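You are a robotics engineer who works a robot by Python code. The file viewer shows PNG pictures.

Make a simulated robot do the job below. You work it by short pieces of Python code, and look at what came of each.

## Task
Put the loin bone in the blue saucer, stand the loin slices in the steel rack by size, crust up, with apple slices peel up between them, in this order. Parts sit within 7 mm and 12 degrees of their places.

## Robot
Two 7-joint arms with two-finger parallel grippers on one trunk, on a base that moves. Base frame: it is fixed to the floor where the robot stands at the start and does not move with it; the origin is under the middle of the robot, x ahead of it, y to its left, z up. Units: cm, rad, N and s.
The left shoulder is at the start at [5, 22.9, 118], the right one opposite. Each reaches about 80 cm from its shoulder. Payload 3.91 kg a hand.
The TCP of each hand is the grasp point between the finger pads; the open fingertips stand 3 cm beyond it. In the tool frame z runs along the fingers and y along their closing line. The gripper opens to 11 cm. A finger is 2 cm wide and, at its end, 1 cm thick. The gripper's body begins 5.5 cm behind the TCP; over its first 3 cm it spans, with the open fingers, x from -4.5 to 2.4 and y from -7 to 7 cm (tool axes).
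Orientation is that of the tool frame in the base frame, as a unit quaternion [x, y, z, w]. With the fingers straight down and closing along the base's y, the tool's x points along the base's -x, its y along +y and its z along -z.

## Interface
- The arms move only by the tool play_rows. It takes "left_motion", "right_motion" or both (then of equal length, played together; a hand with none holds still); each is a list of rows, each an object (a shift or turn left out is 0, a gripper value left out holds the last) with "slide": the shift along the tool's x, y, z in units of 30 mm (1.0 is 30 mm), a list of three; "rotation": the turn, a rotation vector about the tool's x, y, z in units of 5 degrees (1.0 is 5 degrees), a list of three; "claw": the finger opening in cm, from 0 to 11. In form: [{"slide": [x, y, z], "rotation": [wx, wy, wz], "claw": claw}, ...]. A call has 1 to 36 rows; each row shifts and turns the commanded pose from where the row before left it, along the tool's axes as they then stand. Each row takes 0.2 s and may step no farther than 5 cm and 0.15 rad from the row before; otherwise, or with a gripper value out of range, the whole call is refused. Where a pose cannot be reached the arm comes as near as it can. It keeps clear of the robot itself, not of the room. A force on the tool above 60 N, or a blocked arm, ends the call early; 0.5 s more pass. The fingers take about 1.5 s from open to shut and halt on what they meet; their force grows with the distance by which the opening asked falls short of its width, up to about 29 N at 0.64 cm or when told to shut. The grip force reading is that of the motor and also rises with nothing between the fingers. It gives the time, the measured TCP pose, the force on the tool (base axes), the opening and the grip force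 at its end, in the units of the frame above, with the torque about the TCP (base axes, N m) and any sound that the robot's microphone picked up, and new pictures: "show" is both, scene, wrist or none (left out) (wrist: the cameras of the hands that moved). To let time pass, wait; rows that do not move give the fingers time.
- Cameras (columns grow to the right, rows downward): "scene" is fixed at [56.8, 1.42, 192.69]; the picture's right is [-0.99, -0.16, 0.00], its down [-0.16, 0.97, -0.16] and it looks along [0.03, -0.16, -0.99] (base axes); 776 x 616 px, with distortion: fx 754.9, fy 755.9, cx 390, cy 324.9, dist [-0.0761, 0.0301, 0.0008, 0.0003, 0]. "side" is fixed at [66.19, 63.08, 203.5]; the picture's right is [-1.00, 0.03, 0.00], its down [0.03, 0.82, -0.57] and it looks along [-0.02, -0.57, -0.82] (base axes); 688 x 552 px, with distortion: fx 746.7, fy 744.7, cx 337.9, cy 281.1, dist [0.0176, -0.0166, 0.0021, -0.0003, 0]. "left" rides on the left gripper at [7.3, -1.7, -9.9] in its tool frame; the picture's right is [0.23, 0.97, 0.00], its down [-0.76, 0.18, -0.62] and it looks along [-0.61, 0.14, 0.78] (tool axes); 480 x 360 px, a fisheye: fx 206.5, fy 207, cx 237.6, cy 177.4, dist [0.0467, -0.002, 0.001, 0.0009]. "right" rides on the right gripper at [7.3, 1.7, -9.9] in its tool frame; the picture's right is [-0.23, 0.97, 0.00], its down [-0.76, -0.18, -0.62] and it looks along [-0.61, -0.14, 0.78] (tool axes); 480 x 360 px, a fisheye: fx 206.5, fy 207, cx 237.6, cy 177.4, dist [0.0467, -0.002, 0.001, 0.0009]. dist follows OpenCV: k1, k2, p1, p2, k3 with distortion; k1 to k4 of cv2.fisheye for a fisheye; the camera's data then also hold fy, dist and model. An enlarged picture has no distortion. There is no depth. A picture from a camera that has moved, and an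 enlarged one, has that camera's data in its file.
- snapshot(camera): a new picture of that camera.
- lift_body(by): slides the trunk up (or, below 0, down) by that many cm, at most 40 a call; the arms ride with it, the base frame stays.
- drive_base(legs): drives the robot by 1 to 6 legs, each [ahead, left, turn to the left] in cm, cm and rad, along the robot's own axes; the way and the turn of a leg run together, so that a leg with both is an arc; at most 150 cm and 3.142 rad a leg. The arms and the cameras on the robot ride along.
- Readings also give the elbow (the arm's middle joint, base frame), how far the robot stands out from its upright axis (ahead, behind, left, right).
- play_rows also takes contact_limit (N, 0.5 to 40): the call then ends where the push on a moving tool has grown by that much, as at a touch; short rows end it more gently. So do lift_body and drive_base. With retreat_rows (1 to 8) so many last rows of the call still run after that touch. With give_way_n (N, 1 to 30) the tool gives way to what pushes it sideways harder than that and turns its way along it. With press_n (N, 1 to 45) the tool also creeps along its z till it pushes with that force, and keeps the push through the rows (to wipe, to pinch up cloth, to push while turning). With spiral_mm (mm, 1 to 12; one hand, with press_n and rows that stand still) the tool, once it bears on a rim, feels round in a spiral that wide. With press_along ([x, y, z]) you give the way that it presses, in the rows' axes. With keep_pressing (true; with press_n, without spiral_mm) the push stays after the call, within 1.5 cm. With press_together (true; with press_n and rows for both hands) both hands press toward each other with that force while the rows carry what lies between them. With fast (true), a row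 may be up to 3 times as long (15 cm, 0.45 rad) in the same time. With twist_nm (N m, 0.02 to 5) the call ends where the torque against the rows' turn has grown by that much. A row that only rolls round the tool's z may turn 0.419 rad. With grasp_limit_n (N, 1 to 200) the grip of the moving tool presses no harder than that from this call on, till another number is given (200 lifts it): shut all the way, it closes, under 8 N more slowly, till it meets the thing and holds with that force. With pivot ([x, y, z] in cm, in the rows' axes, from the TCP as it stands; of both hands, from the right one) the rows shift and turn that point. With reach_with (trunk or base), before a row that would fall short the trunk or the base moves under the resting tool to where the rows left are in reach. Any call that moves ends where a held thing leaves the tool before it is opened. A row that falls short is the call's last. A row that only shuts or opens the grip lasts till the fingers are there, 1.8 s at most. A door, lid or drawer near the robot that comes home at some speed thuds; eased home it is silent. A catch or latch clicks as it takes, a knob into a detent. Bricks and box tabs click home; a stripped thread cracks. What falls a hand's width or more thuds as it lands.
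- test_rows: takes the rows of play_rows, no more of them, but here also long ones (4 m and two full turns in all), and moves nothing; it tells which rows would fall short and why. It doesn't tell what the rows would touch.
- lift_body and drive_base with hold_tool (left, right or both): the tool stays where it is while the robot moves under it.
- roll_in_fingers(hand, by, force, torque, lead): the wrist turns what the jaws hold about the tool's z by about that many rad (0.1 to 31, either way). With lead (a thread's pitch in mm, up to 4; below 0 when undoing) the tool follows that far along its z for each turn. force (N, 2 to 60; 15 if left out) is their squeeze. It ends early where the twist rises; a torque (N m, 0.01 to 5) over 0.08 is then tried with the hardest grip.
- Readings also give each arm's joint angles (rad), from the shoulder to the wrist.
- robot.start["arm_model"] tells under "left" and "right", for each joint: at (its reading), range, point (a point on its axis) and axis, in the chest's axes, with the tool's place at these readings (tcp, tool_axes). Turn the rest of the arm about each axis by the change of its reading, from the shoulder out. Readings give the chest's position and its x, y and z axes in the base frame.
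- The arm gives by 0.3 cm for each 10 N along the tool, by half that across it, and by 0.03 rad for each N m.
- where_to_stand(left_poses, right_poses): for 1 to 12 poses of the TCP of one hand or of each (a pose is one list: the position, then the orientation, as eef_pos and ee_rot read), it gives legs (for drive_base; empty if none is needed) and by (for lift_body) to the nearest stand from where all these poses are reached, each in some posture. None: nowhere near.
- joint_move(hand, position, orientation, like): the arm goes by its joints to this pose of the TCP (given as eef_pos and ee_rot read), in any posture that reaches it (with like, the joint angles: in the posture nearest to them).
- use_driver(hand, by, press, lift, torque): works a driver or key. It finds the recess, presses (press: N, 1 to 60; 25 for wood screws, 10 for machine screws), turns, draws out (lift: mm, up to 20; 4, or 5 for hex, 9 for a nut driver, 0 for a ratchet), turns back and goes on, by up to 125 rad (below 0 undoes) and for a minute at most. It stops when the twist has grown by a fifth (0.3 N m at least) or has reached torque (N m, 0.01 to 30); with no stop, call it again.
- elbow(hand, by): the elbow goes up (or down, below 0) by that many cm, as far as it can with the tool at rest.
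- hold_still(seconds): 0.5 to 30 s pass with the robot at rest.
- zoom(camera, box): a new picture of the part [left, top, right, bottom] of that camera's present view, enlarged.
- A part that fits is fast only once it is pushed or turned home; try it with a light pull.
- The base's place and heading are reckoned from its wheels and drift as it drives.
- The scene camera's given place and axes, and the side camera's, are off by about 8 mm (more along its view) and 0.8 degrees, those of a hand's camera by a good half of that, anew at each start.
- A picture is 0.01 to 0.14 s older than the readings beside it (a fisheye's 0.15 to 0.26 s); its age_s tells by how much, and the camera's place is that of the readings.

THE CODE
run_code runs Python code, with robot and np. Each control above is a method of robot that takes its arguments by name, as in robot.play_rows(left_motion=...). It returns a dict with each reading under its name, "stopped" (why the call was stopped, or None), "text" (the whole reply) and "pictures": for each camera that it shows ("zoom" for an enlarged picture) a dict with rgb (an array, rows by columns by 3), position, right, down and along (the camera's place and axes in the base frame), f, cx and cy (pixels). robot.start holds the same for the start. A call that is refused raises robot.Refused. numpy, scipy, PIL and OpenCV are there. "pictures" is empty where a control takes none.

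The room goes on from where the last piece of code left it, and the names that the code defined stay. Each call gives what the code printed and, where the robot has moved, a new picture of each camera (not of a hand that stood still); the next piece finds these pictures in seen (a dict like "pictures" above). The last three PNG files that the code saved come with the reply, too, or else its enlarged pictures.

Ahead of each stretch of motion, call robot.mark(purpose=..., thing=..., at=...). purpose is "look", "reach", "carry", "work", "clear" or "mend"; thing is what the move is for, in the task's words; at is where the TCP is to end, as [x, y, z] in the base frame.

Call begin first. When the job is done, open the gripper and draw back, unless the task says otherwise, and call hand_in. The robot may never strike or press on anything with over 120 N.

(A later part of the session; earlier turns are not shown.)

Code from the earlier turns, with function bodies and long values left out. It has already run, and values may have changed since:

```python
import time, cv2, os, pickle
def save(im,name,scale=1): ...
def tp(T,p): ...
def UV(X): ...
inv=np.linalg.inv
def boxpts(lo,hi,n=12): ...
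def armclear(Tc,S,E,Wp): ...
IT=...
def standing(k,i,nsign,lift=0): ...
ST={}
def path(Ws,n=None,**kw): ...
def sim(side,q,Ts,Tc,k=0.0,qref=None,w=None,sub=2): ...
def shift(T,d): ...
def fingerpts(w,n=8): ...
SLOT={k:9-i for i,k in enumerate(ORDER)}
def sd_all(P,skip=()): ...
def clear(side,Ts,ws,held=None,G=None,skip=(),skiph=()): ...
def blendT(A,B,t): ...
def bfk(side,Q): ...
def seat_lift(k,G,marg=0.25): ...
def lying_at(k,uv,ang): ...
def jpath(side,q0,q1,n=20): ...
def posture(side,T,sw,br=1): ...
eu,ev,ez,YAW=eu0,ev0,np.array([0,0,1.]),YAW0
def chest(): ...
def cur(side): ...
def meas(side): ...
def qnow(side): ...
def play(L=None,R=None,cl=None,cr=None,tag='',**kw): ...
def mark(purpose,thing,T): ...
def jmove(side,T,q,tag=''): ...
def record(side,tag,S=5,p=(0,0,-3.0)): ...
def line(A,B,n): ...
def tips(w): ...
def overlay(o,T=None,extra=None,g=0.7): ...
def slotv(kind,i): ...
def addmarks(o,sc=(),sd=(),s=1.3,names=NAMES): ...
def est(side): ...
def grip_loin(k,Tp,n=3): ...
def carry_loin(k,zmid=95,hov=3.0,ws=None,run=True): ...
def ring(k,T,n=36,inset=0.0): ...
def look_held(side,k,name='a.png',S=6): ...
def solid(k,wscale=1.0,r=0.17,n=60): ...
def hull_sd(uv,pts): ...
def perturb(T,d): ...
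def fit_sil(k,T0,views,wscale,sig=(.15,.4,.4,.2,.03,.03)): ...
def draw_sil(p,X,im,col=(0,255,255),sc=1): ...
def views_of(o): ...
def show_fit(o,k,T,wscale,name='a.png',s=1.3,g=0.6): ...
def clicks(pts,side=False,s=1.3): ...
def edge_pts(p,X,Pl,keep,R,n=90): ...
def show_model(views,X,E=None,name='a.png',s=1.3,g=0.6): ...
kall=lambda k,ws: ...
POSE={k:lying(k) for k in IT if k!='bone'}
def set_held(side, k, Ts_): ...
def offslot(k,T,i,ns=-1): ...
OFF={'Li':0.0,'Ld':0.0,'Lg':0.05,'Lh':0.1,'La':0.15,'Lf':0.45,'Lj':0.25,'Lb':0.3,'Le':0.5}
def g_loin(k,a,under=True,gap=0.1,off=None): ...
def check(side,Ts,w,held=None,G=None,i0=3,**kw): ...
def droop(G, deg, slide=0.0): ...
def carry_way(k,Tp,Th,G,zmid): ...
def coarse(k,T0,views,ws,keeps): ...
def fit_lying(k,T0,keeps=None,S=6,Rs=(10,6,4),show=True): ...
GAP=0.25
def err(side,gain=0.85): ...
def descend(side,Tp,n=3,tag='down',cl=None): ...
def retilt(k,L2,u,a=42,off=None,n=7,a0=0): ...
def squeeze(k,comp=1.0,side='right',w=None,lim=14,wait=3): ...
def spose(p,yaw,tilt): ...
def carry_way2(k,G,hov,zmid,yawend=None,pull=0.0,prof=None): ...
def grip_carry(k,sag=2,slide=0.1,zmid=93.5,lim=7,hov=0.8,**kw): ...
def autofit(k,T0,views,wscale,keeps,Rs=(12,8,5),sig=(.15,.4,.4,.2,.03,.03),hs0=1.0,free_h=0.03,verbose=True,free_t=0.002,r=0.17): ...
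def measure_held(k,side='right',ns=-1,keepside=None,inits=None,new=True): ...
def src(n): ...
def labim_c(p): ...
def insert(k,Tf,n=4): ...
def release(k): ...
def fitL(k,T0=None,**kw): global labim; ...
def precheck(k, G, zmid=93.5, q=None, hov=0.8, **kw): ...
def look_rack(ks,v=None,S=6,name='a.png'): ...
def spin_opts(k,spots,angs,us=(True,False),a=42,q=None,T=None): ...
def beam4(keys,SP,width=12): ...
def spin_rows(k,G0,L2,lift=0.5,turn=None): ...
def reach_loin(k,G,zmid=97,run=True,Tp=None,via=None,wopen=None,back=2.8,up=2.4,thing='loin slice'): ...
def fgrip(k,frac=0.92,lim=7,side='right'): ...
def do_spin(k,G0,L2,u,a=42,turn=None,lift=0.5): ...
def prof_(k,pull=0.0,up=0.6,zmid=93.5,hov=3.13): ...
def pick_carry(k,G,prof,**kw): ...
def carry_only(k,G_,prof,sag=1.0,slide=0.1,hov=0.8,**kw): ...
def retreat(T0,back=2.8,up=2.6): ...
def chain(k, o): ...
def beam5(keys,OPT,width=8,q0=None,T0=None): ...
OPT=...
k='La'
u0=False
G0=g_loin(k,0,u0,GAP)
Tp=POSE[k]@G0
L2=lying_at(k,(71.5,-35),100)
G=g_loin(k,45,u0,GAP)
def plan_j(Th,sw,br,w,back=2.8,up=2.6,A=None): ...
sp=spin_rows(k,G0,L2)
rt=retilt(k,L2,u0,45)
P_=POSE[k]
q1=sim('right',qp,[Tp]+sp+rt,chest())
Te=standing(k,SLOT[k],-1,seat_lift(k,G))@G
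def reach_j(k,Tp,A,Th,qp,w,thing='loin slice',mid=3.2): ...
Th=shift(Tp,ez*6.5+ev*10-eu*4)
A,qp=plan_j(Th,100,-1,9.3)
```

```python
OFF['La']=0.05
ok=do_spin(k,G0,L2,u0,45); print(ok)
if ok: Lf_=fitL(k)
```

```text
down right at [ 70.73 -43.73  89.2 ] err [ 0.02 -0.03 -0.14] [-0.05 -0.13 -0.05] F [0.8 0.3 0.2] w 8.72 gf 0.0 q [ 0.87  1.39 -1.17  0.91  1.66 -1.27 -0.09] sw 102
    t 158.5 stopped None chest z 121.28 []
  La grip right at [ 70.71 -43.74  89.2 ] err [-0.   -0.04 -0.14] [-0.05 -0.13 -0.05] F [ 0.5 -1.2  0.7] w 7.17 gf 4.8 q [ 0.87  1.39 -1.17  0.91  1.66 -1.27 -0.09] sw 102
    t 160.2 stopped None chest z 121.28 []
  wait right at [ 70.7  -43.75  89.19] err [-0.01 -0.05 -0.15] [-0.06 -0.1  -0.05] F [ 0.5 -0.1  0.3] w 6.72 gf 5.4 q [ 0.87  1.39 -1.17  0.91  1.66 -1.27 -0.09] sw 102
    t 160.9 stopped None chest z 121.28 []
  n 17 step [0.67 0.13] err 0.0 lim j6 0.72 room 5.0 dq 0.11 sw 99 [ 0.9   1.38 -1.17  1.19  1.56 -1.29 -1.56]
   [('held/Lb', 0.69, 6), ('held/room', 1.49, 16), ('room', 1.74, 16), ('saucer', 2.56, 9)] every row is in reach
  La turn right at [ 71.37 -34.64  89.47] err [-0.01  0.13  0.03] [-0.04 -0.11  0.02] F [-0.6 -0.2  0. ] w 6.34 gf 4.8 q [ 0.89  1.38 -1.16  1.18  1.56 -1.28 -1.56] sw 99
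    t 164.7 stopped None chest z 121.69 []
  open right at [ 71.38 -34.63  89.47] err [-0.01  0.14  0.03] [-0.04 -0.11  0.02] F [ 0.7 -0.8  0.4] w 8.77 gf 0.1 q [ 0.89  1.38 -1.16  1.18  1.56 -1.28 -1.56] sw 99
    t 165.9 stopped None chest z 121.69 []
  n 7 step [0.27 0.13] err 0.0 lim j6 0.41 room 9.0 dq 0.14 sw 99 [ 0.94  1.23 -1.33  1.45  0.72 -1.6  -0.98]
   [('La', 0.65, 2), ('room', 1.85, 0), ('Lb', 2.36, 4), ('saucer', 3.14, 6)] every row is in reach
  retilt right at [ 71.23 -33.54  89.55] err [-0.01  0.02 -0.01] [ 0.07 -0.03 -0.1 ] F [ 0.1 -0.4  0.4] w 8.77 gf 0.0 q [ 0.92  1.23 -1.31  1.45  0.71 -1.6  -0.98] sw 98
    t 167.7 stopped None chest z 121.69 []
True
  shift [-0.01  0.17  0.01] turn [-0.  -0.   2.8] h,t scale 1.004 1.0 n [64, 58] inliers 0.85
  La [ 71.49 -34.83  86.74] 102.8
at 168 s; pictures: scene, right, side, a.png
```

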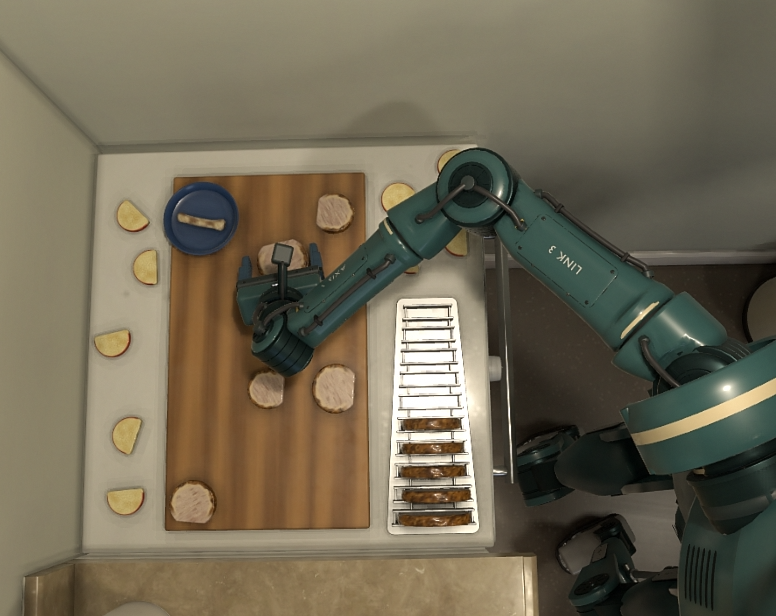

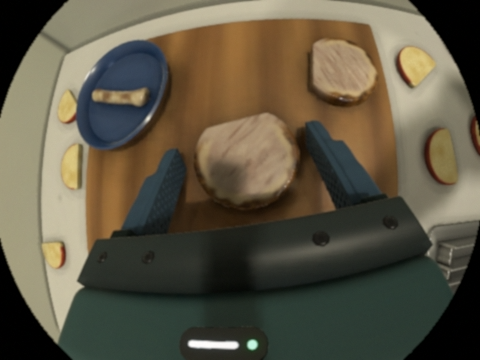

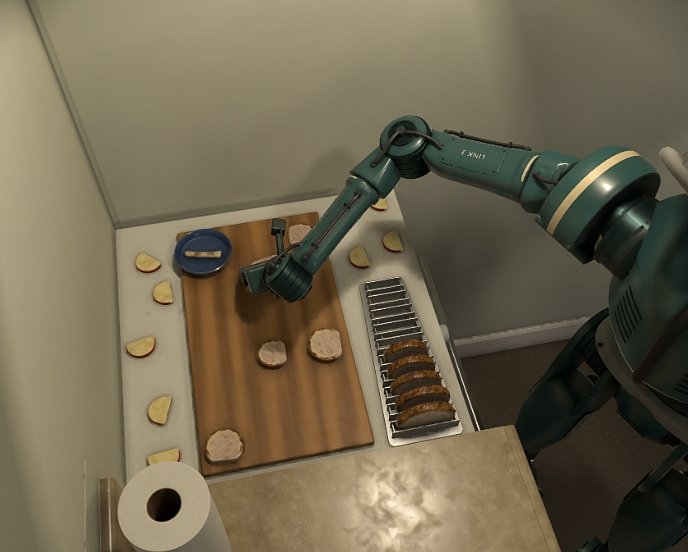

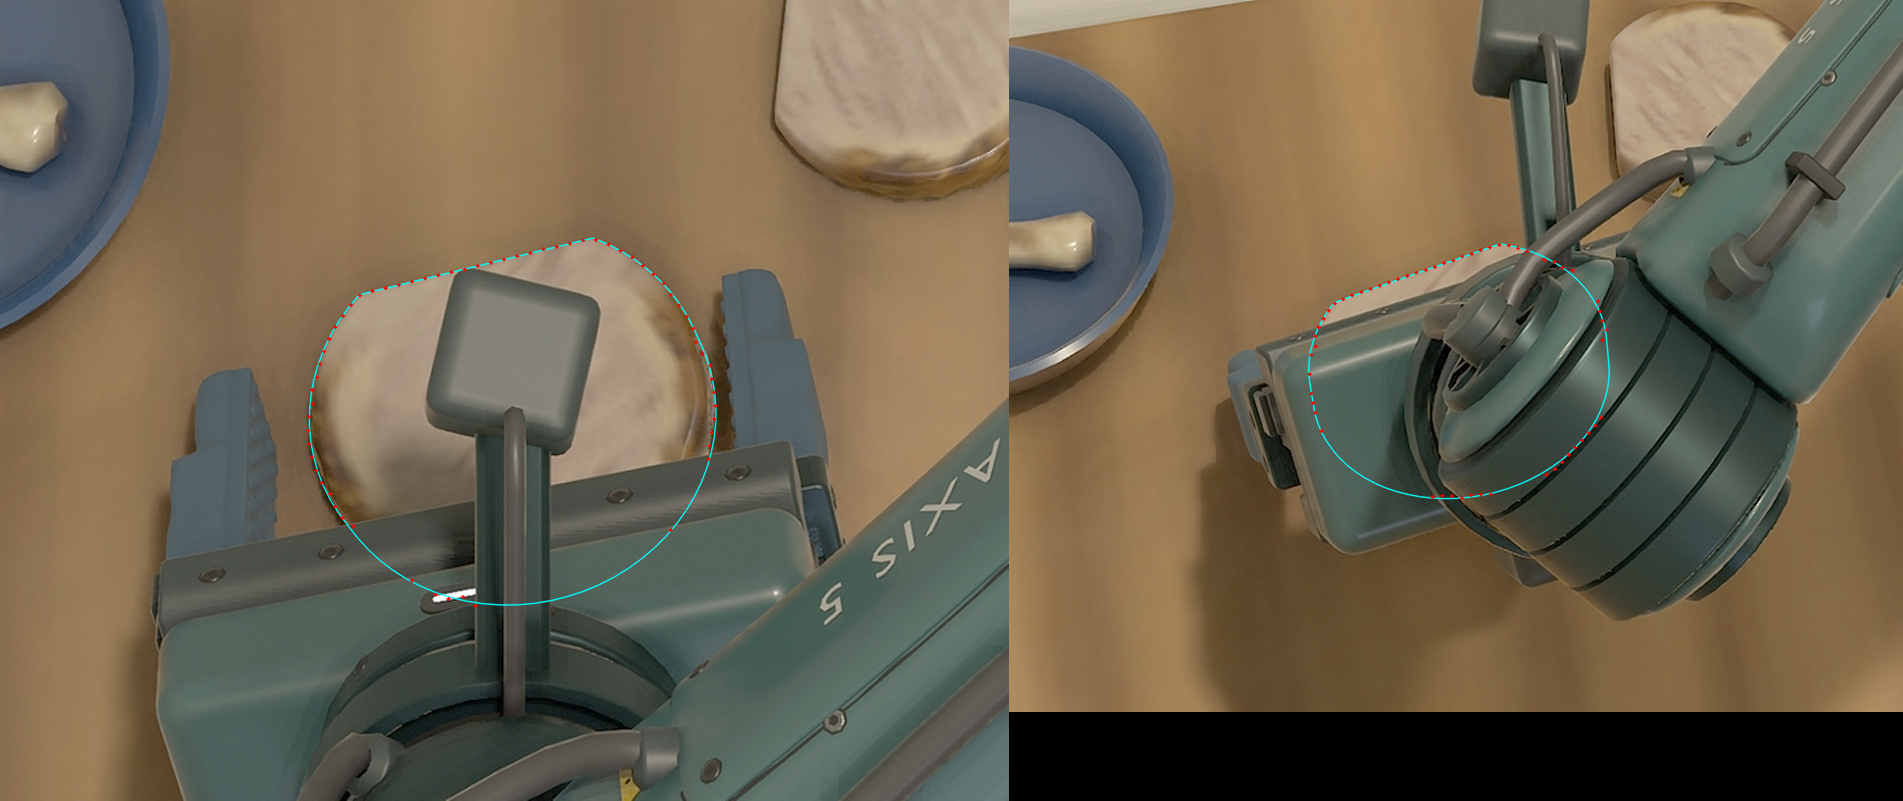

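```python
def down_grip_carry(k,G,prof,n=2,**kw):
    r=descend('right',POSE[k]@G,n)
    if r['stopped']: return None
    G_=inv(POSE[k])@est('right'); print('   lowest',tp(meas('right'),fingerpts(7,2))[:,2].min().round(2))
    play(R=[cur('right')],cr=0,tag='grip',grasp_limit_n=7)
    play(R=[cur('right')]*6,tag='settle')
    if ST['right_width']>0.875*IT[k]['w']: play(R=[cur('right')]*3,tag='settle')
    if ST['right_finger_force']<2.5 or not 0.76<ST['right_width']/IT[k]['w']<0.89: return None
    if not carry_only(k,G_,prof,**kw): return None
    return measure_held(k)
POSE[k]=Lf_; G=g_loin(k,45,u0,GAP)
Tf=down_grip_carry(k,G,prof_(k,0.05))
```

```text
down right at [ 71.22 -33.48  89.16] err [ 0.05 -0.05  0.05] [-0.06 -0.07  0.24] F [-0.3  0.2  0.7] w 8.77 gf 0.0 q [ 0.91  1.24 -1.32  1.48  0.69 -1.57 -1.  ] sw 99
    t 168.6 stopped None chest z 121.69 []
   lowest 86.33
  grip right at [ 71.16 -33.5   89.12] err [-0.02 -0.07  0.01] [-0.04  0.01  0.22] F [ 0.1 -0.1 -0.4] w 6.98 gf 4.3 q [ 0.9   1.24 -1.32  1.48  0.69 -1.57 -1.  ] sw 99
    t 170.5 stopped None chest z 121.69 []
  settle right at [ 71.2  -33.5   89.17] err [ 0.02 -0.08  0.06] [-0.07 -0.06  0.22] F [ 0.2 -0.  -0.2] w 6.36 gf 4.7 q [ 0.91  1.24 -1.32  1.48  0.69 -1.57 -1.  ] sw 99
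    t 171.9 stopped None chest z 121.69 []
  n 19 step [3.58 0.14] err 0.0 lim j5 0.30 room 4.1 dq 0.17 sw 124 [ 0.86  1.86 -1.61  2.07  2.57 -0.63 -1.82]
   [('held/rack', 0.8, 18), ('held/Lh', 1.8, 18), ('held/room', 1.9, 3), ('Lh', 2.18, 18)] every row is in reach
  La carry right at [ 50.31 -16.58  92.21] err [-0.2  -0.04 -0.2 ] [ 0.14 -0.29 -0.34] F [ 0.2 -0.1 -0.5] w 6.35 gf 4.2 q [ 0.89  1.87 -1.64  2.08  2.56 -0.64 -1.81] sw 124
    t 176.0 stopped None chest z 121.24 []
  inliers 120 of 138 hs 1.011
  centre off [-0.21 -0.29  3.01] tilt [ 1.2 -1.3 -0.2] bottom off u,v [-0.15 -0.24] above dividers 0.68
at 176 s; pictures: scene, right, side, a.png
```

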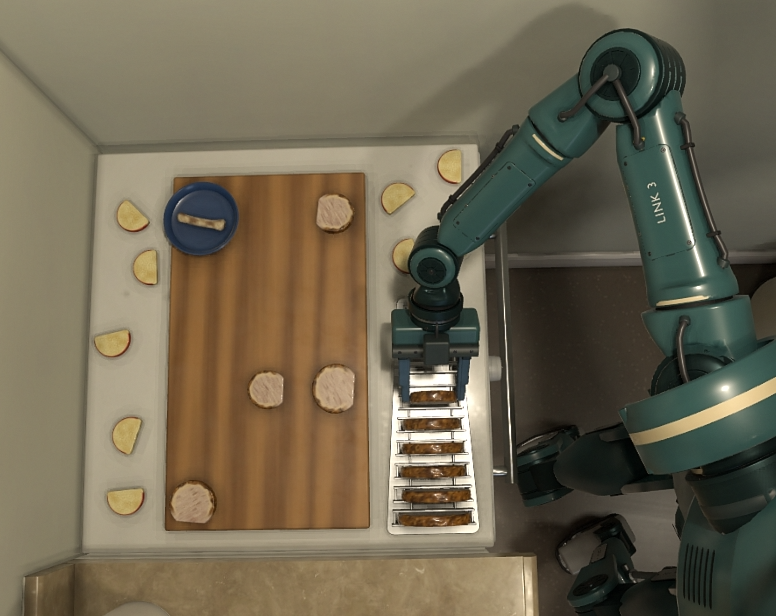

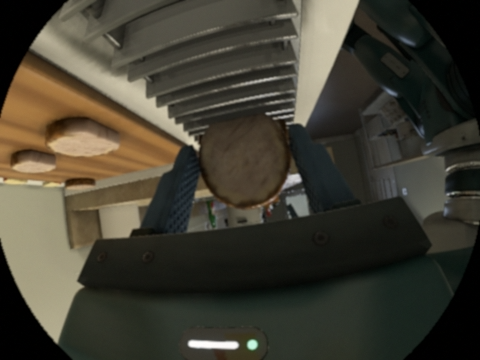

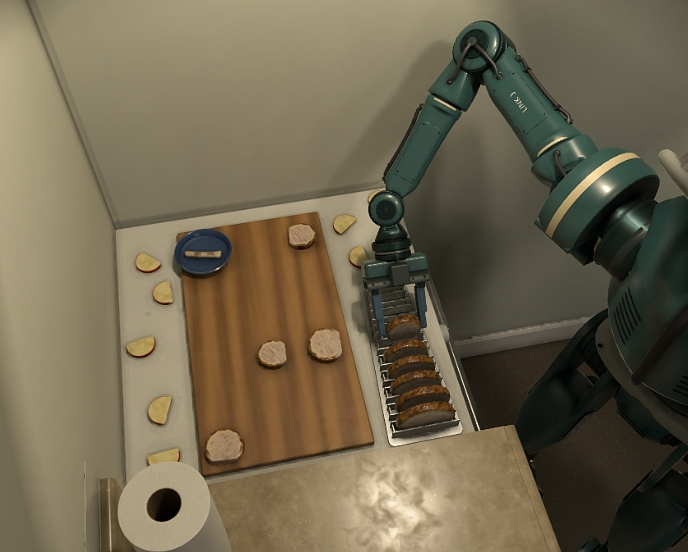

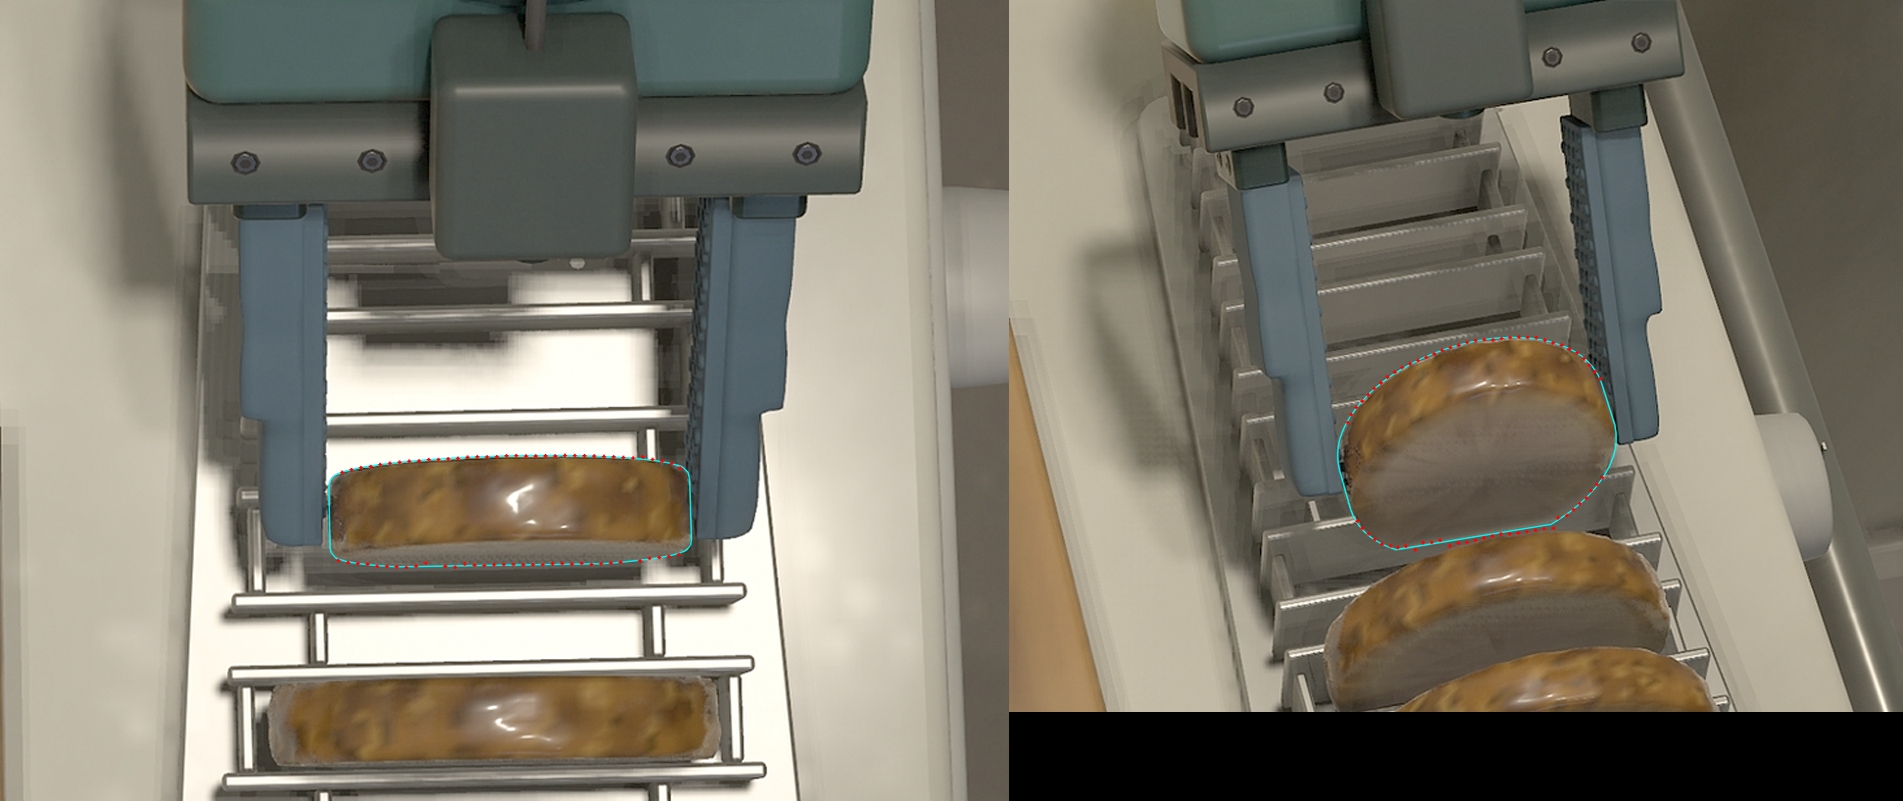

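```python
r=insert(k,Tf)
if r and not r['stopped']:
    release(k); look_rack(['La','Lh'],name='b.png')
    OPT['Lf']=[(True,39),(True,35),(True,32),(False,45),('spin',(64,-16.2),True,110),('spin',(64,-16.2),False,100)]
    OPT['Le']=[(True,30),(True,33),('spin',(72,-17),True,110),('spin',(72,-17),False,100)]
    B=beam5(['Lf','Lj','Lb','Le'],OPT,25)
    for b in B[:1]:
        print(round(b[0],1))
        for h in b[3]: print('   ',*h)
    for b in beam5(['Lf'],OPT,12): print(round(b[0],1),*b[3][0])
```

```text
seat lift 1.09 rack clearance 0.26
  La insert right at [ 50.72 -16.21  90.44] err [-0.04  0.01 -0.08] [-0.03 -0.22  0.01] F [-0.5  0.7  0.7] w 6.23 gf 4.9 q [ 0.87  1.81 -1.63  2.04  2.52 -0.62 -1.78] sw 124
    t 177.3 stopped None chest z 121.25 []
  La open right at [ 50.75 -16.23  90.42] err [-0.01 -0.01 -0.1 ] [-0.05 -0.25  0.01] F [0.6 0.1 0.2] w 8.84 gf 0.0 q [ 0.87  1.81 -1.63  2.04  2.52 -0.62 -1.78] sw 124
    t 178.0 stopped None chest z 121.24 []
33.0
    Lf (False, 45) sw0 120 [ 1.53  0.88 -2.12  0.93  2.25 -1.82  0.41] reach 2.5 c 4.0 | 5.9 m 0.17 c 3.5 st 0.36 err 0.001 sw 92 [ 2.03  2.14 -2.39  1.98  1.99 -1.09 -1.48]
    Lj (True, 39) sw0 90 [ 1.28  0.71 -1.45  0.63  2.19 -1.15 -1.39] reach 2.9 c 3.4 | 5.8 m 0.31 c 3.1 st 0.26 err 0.001 sw 118 [ 1.48  1.94 -2.16  1.84  2.54 -0.94  1.18]
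    Lb (True, 39) sw0 100 [ 1.72  2.12 -2.08  1.85  1.05 -0.6   0.51] reach 1.1 c 3.0 | 3.9 m 0.35 c 3.1 st 0.24 err 0.000 sw 114 [ 1.61  2.   -2.22  1.75  2.48 -1.07  1.18]
    Le ('spin', (72, -17), False, 100) sw0 100 [ 1.48  1.14 -1.74  1.38  1.58 -1.32  0.68] reach 1.6 c 3.1 | 9.3 m 0.33 c 3.0 st 0.20 err 0.000 sw 113 [ 1.56  2.02 -2.13  1.72  2.39 -1.1  -1.92]
8.5 Lf (False, 45) sw0 120 [ 1.53  0.88 -2.12  0.93  2.25 -1.82  0.41] reach 2.5 c 4.0 | 5.9 m 0.17 c 3.5 st 0.36 err 0.001 sw 92 [ 2.03  2.14 -2.39  1.98  1.99 -1.09 -1.48]
8.5 Lf (True, 32) sw0 80 [ 0.97  1.04 -1.03  1.26  1.63 -1.94 -2.47] reach 2.0 c 4.0 | 6.5 m 0.14 c 4.9 st 0.38 err 0.004 sw 154 [-0.21  1.86 -0.95  1.84  0.31  0.88 -2.69]
8.7 Lf (False, 45) sw0 110 [ 1.42  0.91 -1.88  0.93  2.1  -1.88  0.46] reach 2.4 c 4.0 | 6.3 m 0.17 c 3.1 st 0.40 err 0.003 sw 104 [ 1.79  2.02 -2.29  1.98  2.15 -0.94 -1.58]
10.0 Lf (True, 39) sw0 120 [ 1.63  0.94 -2.19  1.09 -0.92  1.69  0.47] reach 3.6 c 4.0 | 6.4 m 0.12 c 3.7 st 0.39 err 0.002 sw 89 [ 2.12  2.19 -2.45  1.92 -1.08  1.15 -1.58]
10.2 Lf (False, 45) sw0 100 [ 1.3   0.92 -1.62  0.93  1.96 -1.96  0.49] reach 2.4 c 4.0 | 7.9 m 0.10 c 3.0 st 0.46 err 0.005 sw 112 [ 1.55  1.95 -2.16  1.98  2.28 -0.84 -1.67]
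10.4 Lf (True, 39) sw0 110 [ 1.49  0.98 -1.93  1.09 -1.06  1.77  0.52] reach 3.5 c 4.0 | 6.8 m 0.18 c 3.1 st 0.45 err 0.006 sw 101 [ 1.9   2.06 -2.39  1.92 -0.9   1.   -1.69]
11.0 Lf ('spin', (64, -16.2), False, 100) sw0 100 [ 1.52  1.37 -1.81  1.83  1.48 -1.3   0.95] reach 1.8 c 4.0 | 9.2 m 0.23 c 3.1 st 0.20 err 0.000 sw 110 [ 1.61  1.96 -2.19  1.98  2.25 -0.86 -1.65]
11.1 Lf (True, 35) sw0 110 [ 1.54  1.03 -1.97  1.19 -1.09  1.69  0.56] reach 3.5 c 4.0 | 7.6 m 0.12 c 3.1 st 0.51 err 0.010 sw 100 [ 1.97  2.08 -2.45  1.87 -0.85  1.05 -1.75]
11.9 Lf (True, 39) sw0 100 [ 1.33  1.   -1.64  1.09 -1.2   1.85  0.56] reach 3.5 c 4.0 | 8.3 m 0.20 c 3.1 st 0.52 err 0.012 sw 111 [ 1.68  1.97 -2.28  1.92 -0.75  0.9  -1.8 ]
12.3 Lf (True, 35) sw0 120 [ 1.69  0.98 -2.24  1.19 -0.95  1.61  0.5 ] reach 3.6 c 4.0 | 8.7 m 0.09 c 3.8 st 0.42 err 0.004 sw 87 [ 2.17  2.22 -2.48  1.87 -1.03  1.19 -1.63]
12.4 Lf ('spin', (64, -16.2), True, 110) sw0 100 [ 1.52  1.37 -1.81  1.83 -1.66  1.3   0.95] reach 3.4 c 4.0 | 9.0 m 0.33 c 3.1 st 0.21 err 0.000 sw 113 [ 1.6   1.94 -2.24  1.92 -0.7   0.88 -1.84]
13.5 Lf ('spin', (64, -16.2), True, 110) sw0 90 [ 0.87  1.35 -1.06  1.83 -1.76  1.44  0.93] reach 3.3 c 4.0 | 10.2 m 0.11 c 4.2 st 0.32 err 0.001 sw 131 [ 0.86  1.84 -1.71  1.92 -0.31  0.75 -2.15]
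at 178 s; pictures: scene, right, side, b.png
```

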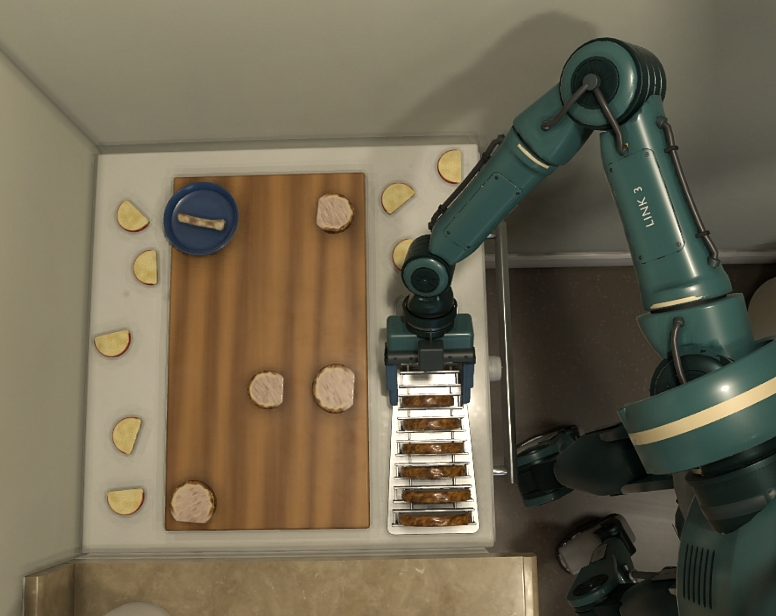

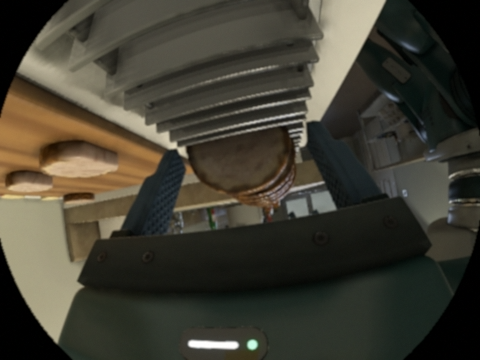

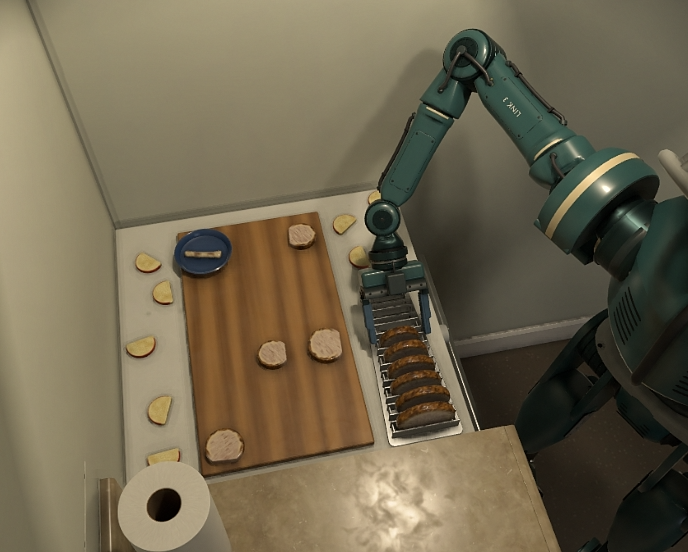

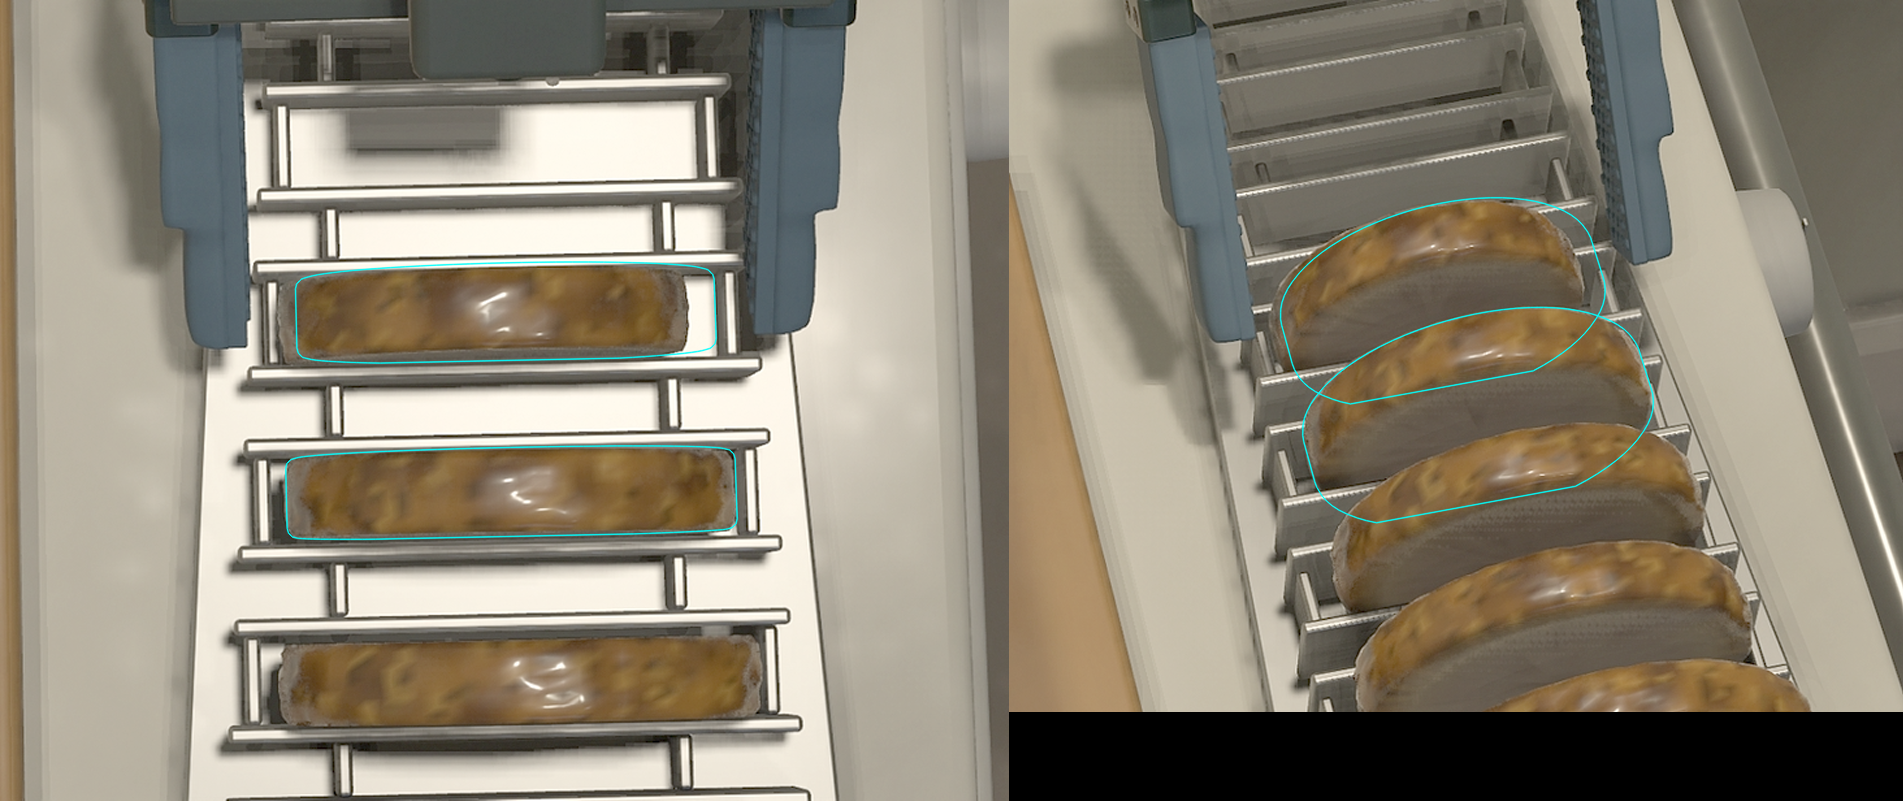

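```python
k='Lf'; OFF['Lf']=0.1; G=g_loin(k,45,False,GAP); Tp=POSE[k]@G
reach_loin(k,G,run=False)
Th=shift(Tp,ez*5)
for sw in (115,120):
    A,qp=plan_j(Th,sw,-1,8.8); q1=sim('right',qp,line(Th,Tp,3),chest())[-1][0]
    for pull in(0,0.1,0.2): precheck(k,G,q=q1,prof=prof_(k,pull))
print(seat_lift(k,G))
```

```text
n 24 step [1.91 0.12] err 0.0 lim j6 0.03 room 4.1 dq 0.25 sw 94 [ 1.16  0.9  -1.45  0.89  1.85 -1.96  0.48]
   [('Lf', 0.65, 22), ('room', 2.38, 23), ('La', 2.78, 3), ('Le', 3.47, 23)] every row is in reach
  qa [ 0.89  1.94 -1.54  2.08  2.53 -0.76 -1.73] qp [ 1.52  0.93 -2.01  0.99  2.18 -1.86  0.47] arm 4.0 [((-1.97, 13), 'room'), ((-1.37, 14), 'board'), ((-0.67, 11), 'La'), ((0.8, 12), 'Lh')]
   [[50.8, -18.2, 95.1], [52.3, -18.1, 92.4], [54.1, -17.8, 90.2], [56.2, -17.5, 88.9], [58.8, -17.2, 88.9], [62.0, -16.9, 90.6], [65.4, -16.3, 94.1]]
  pick q [ 1.4   0.85 -2.02  0.87  2.19 -1.79  0.39] n 22 err 0.00 lim j6 0.23 room 3.2 dq 0.28 end [ 1.9   2.1  -2.29  2.    2.1  -1.06 -1.52] [((0.8, 18), 'held/rack'), ((1.64, 12), 'held/La'), ((1.97, 11), 'La'), ((2.2, 18), 'rack')]
  pick q [ 1.4   0.85 -2.02  0.87  2.19 -1.79  0.39] n 22 err 0.00 lim j4 0.21 room 3.2 dq 0.28 end [ 1.9   2.1  -2.29  2.    2.1  -1.06 -1.52] [((0.8, 18), 'held/rack'), ((1.53, 11), 'held/La'), ((1.73, 10), 'La'), ((2.2, 18), 'rack')]
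  pick q [ 1.4   0.85 -2.02  0.87  2.19 -1.79  0.39] n 22 err 0.00 lim j4 0.18 room 3.2 dq 0.28 end [ 1.9   2.1  -2.29  2.    2.1  -1.06 -1.53] [((0.8, 18), 'held/rack'), ((1.36, 10), 'held/La'), ((1.5, 9), 'La'), ((2.2, 18), 'rack')]
  qa [ 0.89  1.94 -1.54  2.08  2.53 -0.76 -1.73] qp [ 1.59  0.9  -2.16  0.99  2.26 -1.82  0.43] arm 4.0 [((-2.64, 13), 'room'), ((-1.48, 16), 'board'), ((-0.68, 10), 'La'), ((0.04, 13), 'Lh')]
   [[50.8, -18.2, 95.1], [52.1, -17.9, 92.1], [53.6, -17.4, 89.7], [55.5, -17.0, 88.3], [58.2, -16.8, 88.3], [61.6, -16.7, 90.1], [65.4, -16.3, 94.1]]
  pick q [ 1.46  0.83 -2.16  0.87  2.28 -1.76  0.36] n 22 err 0.00 lim j3 0.23 room 3.5 dq 0.26 end [ 2.04  2.17 -2.34  2.    2.02 -1.15 -1.47] [((0.8, 18), 'held/rack'), ((1.64, 12), 'held/La'), ((1.97, 11), 'La'), ((2.2, 18), 'rack')]
  pick q [ 1.46  0.83 -2.16  0.87  2.28 -1.76  0.36] n 22 err 0.00 lim j4 0.21 room 3.5 dq 0.26 end [ 2.04  2.17 -2.34  2.    2.02 -1.15 -1.47] [((0.8, 18), 'held/rack'), ((1.53, 11), 'held/La'), ((1.73, 10), 'La'), ((2.2, 18), 'rack')]
  pick q [ 1.46  0.83 -2.16  0.87  2.28 -1.76  0.36] n 22 err 0.00 lim j4 0.18 room 3.5 dq 0.26 end [ 2.04  2.17 -2.34  2.    2.02 -1.15 -1.47] [((0.8, 18), 'held/rack'), ((1.36, 10), 'held/La'), ((1.5, 9), 'La'), ((2.2, 18), 'rack')]
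1.2442135623730763
at 178 s; pictures: scene, side
```

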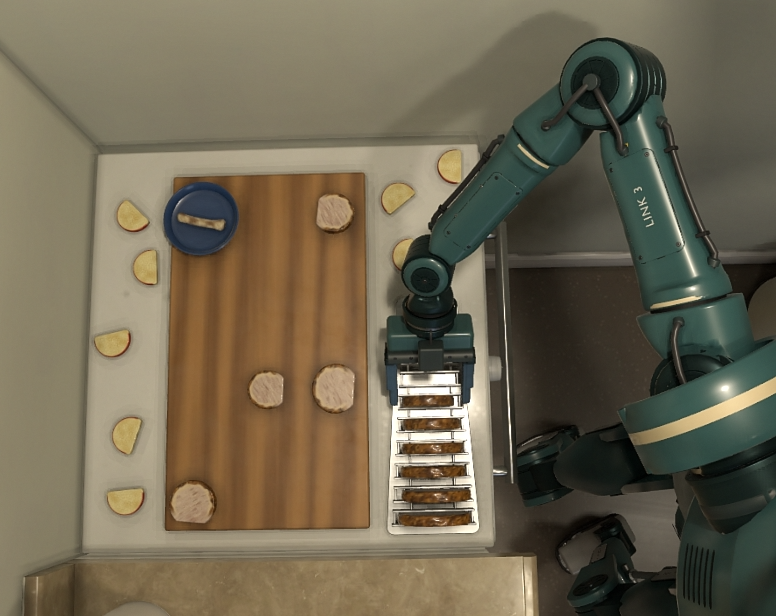

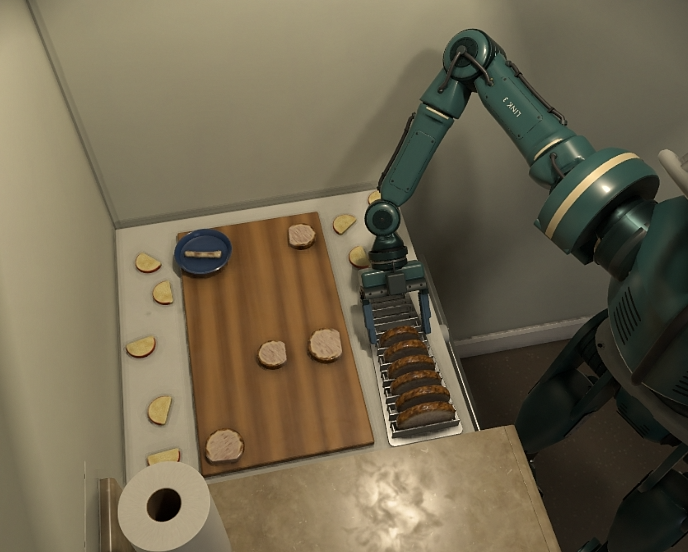

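```python
def reach_rows(k,G,zmid=97,back=2.8,up=2.4):
    Tp=shift(POSE[k]@G,ez*0.8); T0=cur('right'); A=shift(T0,-T0[:3,2]*back+ez*up); Th=shift(Tp,ez*2.6); Ws=[T0,(A,0.7)]
    for t,f in((0.3,0.3),(0.85,0.85)):
        M=blendT(A,Th,t); M[:3,3]=A[:3,3]*(1-f)+Th[:3,3]*f; M[2,3]=max(M[2,3],zmid if t<0.5 else M[2,3]+1.5); Ws.append(M)
    return path(Ws+[Th,(Tp,0.5)])
for a in(42,39):
    G=g_loin(k,a,False,GAP); Tp=POSE[k]@G; reach_loin(k,G,run=False)
    q1=sim('right',qnow('right'),reach_rows(k,G)+[Tp],chest())[-1][0]
    for pull in(0,0.1): Ts=precheck(k,G,q=q1,prof=prof_(k,pull))
    print(np.array([a_[0] for a_ in sim('right',q1,Ts,chest())])[::2].round(2))
    Te=standing(k,SLOT[k],-1,seat_lift(k,G))@G; print(seat_lift(k,G),sd_all(tp(Te,boxpts((6.3,0.2,-12.6),(9.6,3.2,-9.2),3)))['rack'])
```

```text
n 23 step [2.   0.13] err 0.0 lim j6 0.04 room 4.1 dq 0.23 sw 90 [ 1.1   0.93 -1.32  0.98  1.77 -1.95  0.53]
   [('Lf', 0.65, 21), ('room', 2.38, 22), ('La', 2.84, 3), ('Le', 3.92, 22)] every row is in reach
  pick q [ 1.09  0.92 -1.32  0.96  1.77 -1.94  0.51] n 22 err 0.00 lim j6 0.08 room 3.1 dq 0.44 end [ 1.43  1.95 -2.06  1.96  2.46 -0.87 -1.81] [((0.8, 18), 'held/rack'), ((1.64, 12), 'held/La'), ((1.89, 11), 'La'), ((2.13, 18), 'rack')]
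  pick q [ 1.09  0.92 -1.32  0.96  1.77 -1.94  0.51] n 22 err 0.00 lim j6 0.08 room 3.1 dq 0.45 end [ 1.43  1.95 -2.06  1.96  2.47 -0.87 -1.81] [((0.8, 18), 'held/rack'), ((1.52, 11), 'held/La'), ((1.66, 10), 'La'), ((2.13, 18), 'rack')]
[[ 1.09  0.93 -1.32  0.98  1.76 -1.93  0.52]
 [ 1.08  1.07 -1.3   1.26  1.73 -1.79  0.64]
 [ 1.07  1.26 -1.28  1.63  1.62 -1.59  0.77]
 [ 1.04  1.43 -1.27  1.93  1.46 -1.4   0.84]
 [ 1.    1.6  -1.29  2.13  1.34 -1.18  0.75]
 [ 0.96  1.77 -1.35  2.27  1.21 -0.91  0.62]
 [ 0.92  1.92 -1.43  2.31  1.26 -0.59  0.3 ]
 [ 0.9   2.   -1.52  2.26  1.77 -0.38 -0.47]
 [ 1.2   2.05 -1.79  2.17  2.23 -0.54 -1.22]
 [ 1.37  2.02 -1.96  2.05  2.39 -0.76 -1.61]
 [ 1.43  1.95 -2.05  1.97  2.46 -0.87 -1.8 ]]
1.3162896509547863 5.081941197668378
  n 23 step [1.97 0.13] err 0.0 lim j6 0.04 room 4.1 dq 0.23 sw 85 [ 1.02  0.96 -1.17  1.06  1.69 -1.95  0.57]
   [('Lf', 0.65, 21), ('room', 2.38, 22), ('La', 2.81, 3), ('Lh', 4.23, 11)] every row is in reach
  pick q [ 1.01  0.95 -1.18  1.04  1.68 -1.93  0.56] n 22 err 0.00 lim j6 0.08 room 3.1 dq 0.63 end [ 1.46  1.94 -2.11  1.93  2.54 -0.89 -1.89] [((0.8, 18), 'held/rack'), ((1.64, 12), 'held/La'), ((1.8, 11), 'La'), ((2.07, 18), 'rack')]
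  pick q [ 1.01  0.95 -1.18  1.04  1.68 -1.93  0.56] n 22 err 0.00 lim j6 0.08 room 3.1 dq 0.68 end [ 1.46  1.94 -2.11  1.93  2.54 -0.89 -1.89] [((0.8, 18), 'held/rack'), ((1.52, 11), 'held/La'), ((1.58, 10), 'La'), ((2.07, 18), 'rack')]
[[ 1.01  0.96 -1.18  1.06  1.68 -1.92  0.57]
 [ 0.98  1.09 -1.15  1.32  1.65 -1.79  0.67]
 [ 0.94  1.28 -1.12  1.68  1.55 -1.59  0.8 ]
 [ 0.89  1.45 -1.12  1.98  1.41 -1.37  0.87]
 [ 0.83  1.63 -1.16  2.16  1.29 -1.11  0.78]
 [ 0.79  1.81 -1.24  2.3   1.14 -0.8   0.68]
 [ 0.73  1.95 -1.33  2.32  1.18 -0.44  0.38]
 [ 0.79  2.02 -1.48  2.25  1.98 -0.26 -0.68]
 [ 1.23  2.06 -1.84  2.15  2.34 -0.53 -1.35]
 [ 1.4   2.02 -2.    2.02  2.48 -0.78 -1.7 ]
 [ 1.46  1.95 -2.1   1.93  2.54 -0.89 -1.88]]
1.3842919229139312 4.702906315349713
at 178 s; pictures: scene, side
```

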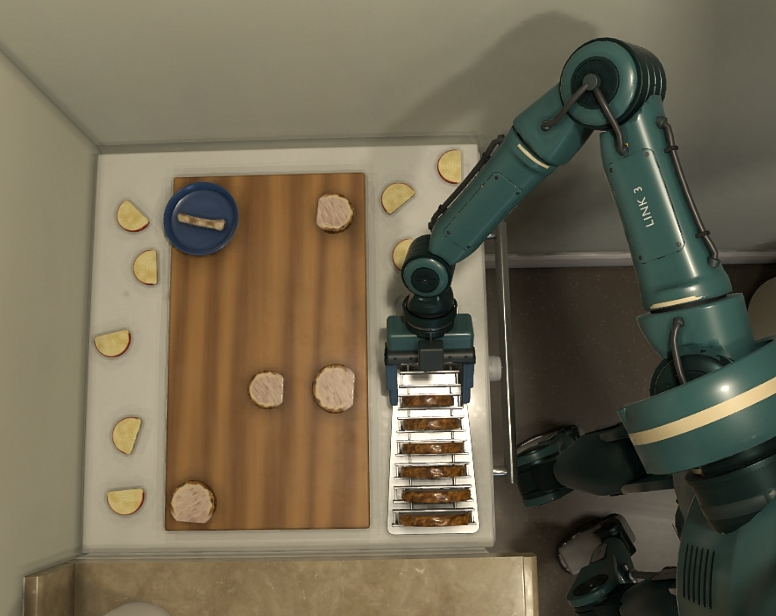

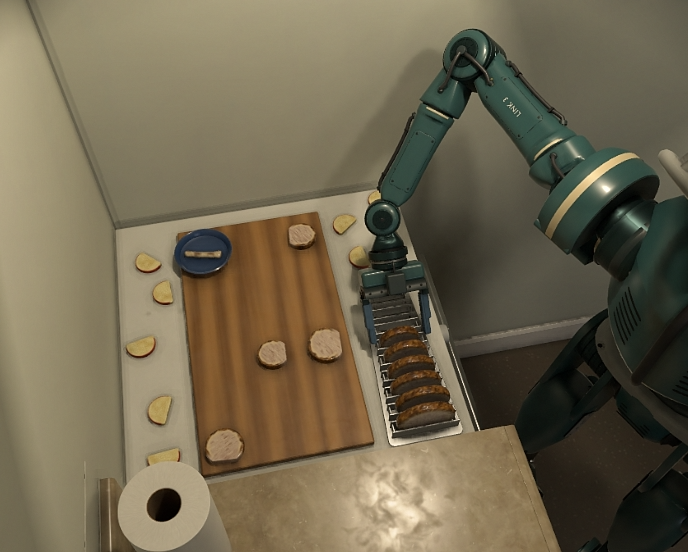

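```python
def prof2(k,fy=(0.2,0.65,0.95),tl=(34,56,80),f=(0.08,0.33,0.78),up=0.6,zmid=93.3,hov=3.13):
    z=POSE[k][2,3]
    return [(0,0,8,z+1.2,0,0.8),(f[0],fy[0],tl[0],z+1.6+up+IT[k]['d']*0.62,0,1),(f[1],fy[1],tl[1],zmid-0.7,0.6,1),(f[2],fy[2],tl[2],zmid,1.4,1),(1,1,90,standing(k,SLOT[k],-1,hov)[2,3]+0.7,0.25,1)]
for a in(45,43):
    G=g_loin(k,a,False,GAP); Tp=POSE[k]@G
    q1=sim('right',qnow('right'),reach_rows(k,G)+[Tp],chest())[-1][0]
    for fy in((0.2,0.65,0.95),(0.35,0.85,1.0)): Ts=precheck(k,G,q=q1,prof=prof2(k,fy))
```

```text
pick q [ 1.15  0.88 -1.45  0.87  1.84 -1.95  0.46] n 21 err 0.00 lim j6 0.07 room 3.2 dq 0.28 end [ 1.3   1.94 -1.95  2.    2.44 -0.82 -1.77] [((0.8, 17), 'held/rack'), ((1.8, 17), 'held/La'), ((2.2, 17), 'rack'), ((2.21, 17), 'La')]
  pick q [ 1.15  0.88 -1.45  0.87  1.84 -1.95  0.46] n 22 err 0.00 lim j6 0.07 room 3.3 dq 0.26 end [ 1.24  1.93 -1.9   2.    2.47 -0.81 -1.8 ] [((0.8, 18), 'held/rack'), ((1.8, 18), 'held/La'), ((2.2, 18), 'rack'), ((2.21, 18), 'La')]
  pick q [ 1.09  0.91 -1.33  0.93  1.77 -1.95  0.5 ] n 21 err 0.00 lim j6 0.07 room 3.4 dq 0.30 end [ 1.23  1.92 -1.92  1.98  2.54 -0.81 -1.87] [((0.8, 17), 'held/rack'), ((1.8, 17), 'held/La'), ((2.16, 17), 'rack'), ((2.21, 17), 'La')]
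  pick q [ 1.09  0.91 -1.33  0.93  1.77 -1.95  0.5 ] n 22 err 0.00 lim j6 0.07 room 3.5 dq 0.28 end [ 1.15  1.91 -1.86  1.98  2.58 -0.8  -1.9 ] [((0.8, 18), 'held/rack'), ((1.8, 18), 'held/La'), ((2.16, 18), 'rack'), ((2.21, 18), 'La')]
at 178 s; pictures: none, as the robot has not moved
```

```python
G=g_loin(k,44,False,GAP); Tp=POSE[k]@G
if reach_loin(k,G):
    o=record('right','Lf hover',6,p=(0,0,1.0)); save(cv2.resize(overlay(o,extra=tp(POSE[k],solid(k)[::7])),None,fx=1.3,fy=1.3,interpolation=cv2.INTER_CUBIC),'a.png')
    precheck(k,G,q=sim('right',qnow('right'),[Tp]*2,chest())[-1][0],prof=prof2(k,(0.28,0.75,0.98)))
```

```text
n 24 step [1.91 0.12] err 0.0 lim j6 0.03 room 4.1 dq 0.23 sw 92 [ 1.14  0.91 -1.4   0.92  1.82 -1.96  0.5 ]
   [('Lf', 0.65, 22), ('room', 2.38, 23), ('La', 2.78, 3), ('Le', 3.62, 23)] every row is in reach
  Lf reach right at [ 65.48 -16.38  89.8 ] err [ 0.1  -0.08 -0.14] [0.02 0.02 0.09] F [-0.5 -0.1 -0.1] w 8.28 gf 0.0 q [ 1.1   0.89 -1.32  0.9   1.77 -1.98  0.49] sw 89
    t 183.0 stopped None chest z 121.25 []
  pick q [ 1.09  0.89 -1.33  0.9   1.77 -1.97  0.49] n 21 err 0.00 lim j6 0.05 room 3.4 dq 0.30 end [ 1.17  1.92 -1.86  1.99  2.54 -0.79 -1.86] [((0.8, 17), 'held/rack'), ((1.8, 17), 'held/La'), ((2.18, 17), 'rack'), ((2.21, 17), 'La')]
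at 183 s; pictures: scene, right, side, a.png
```

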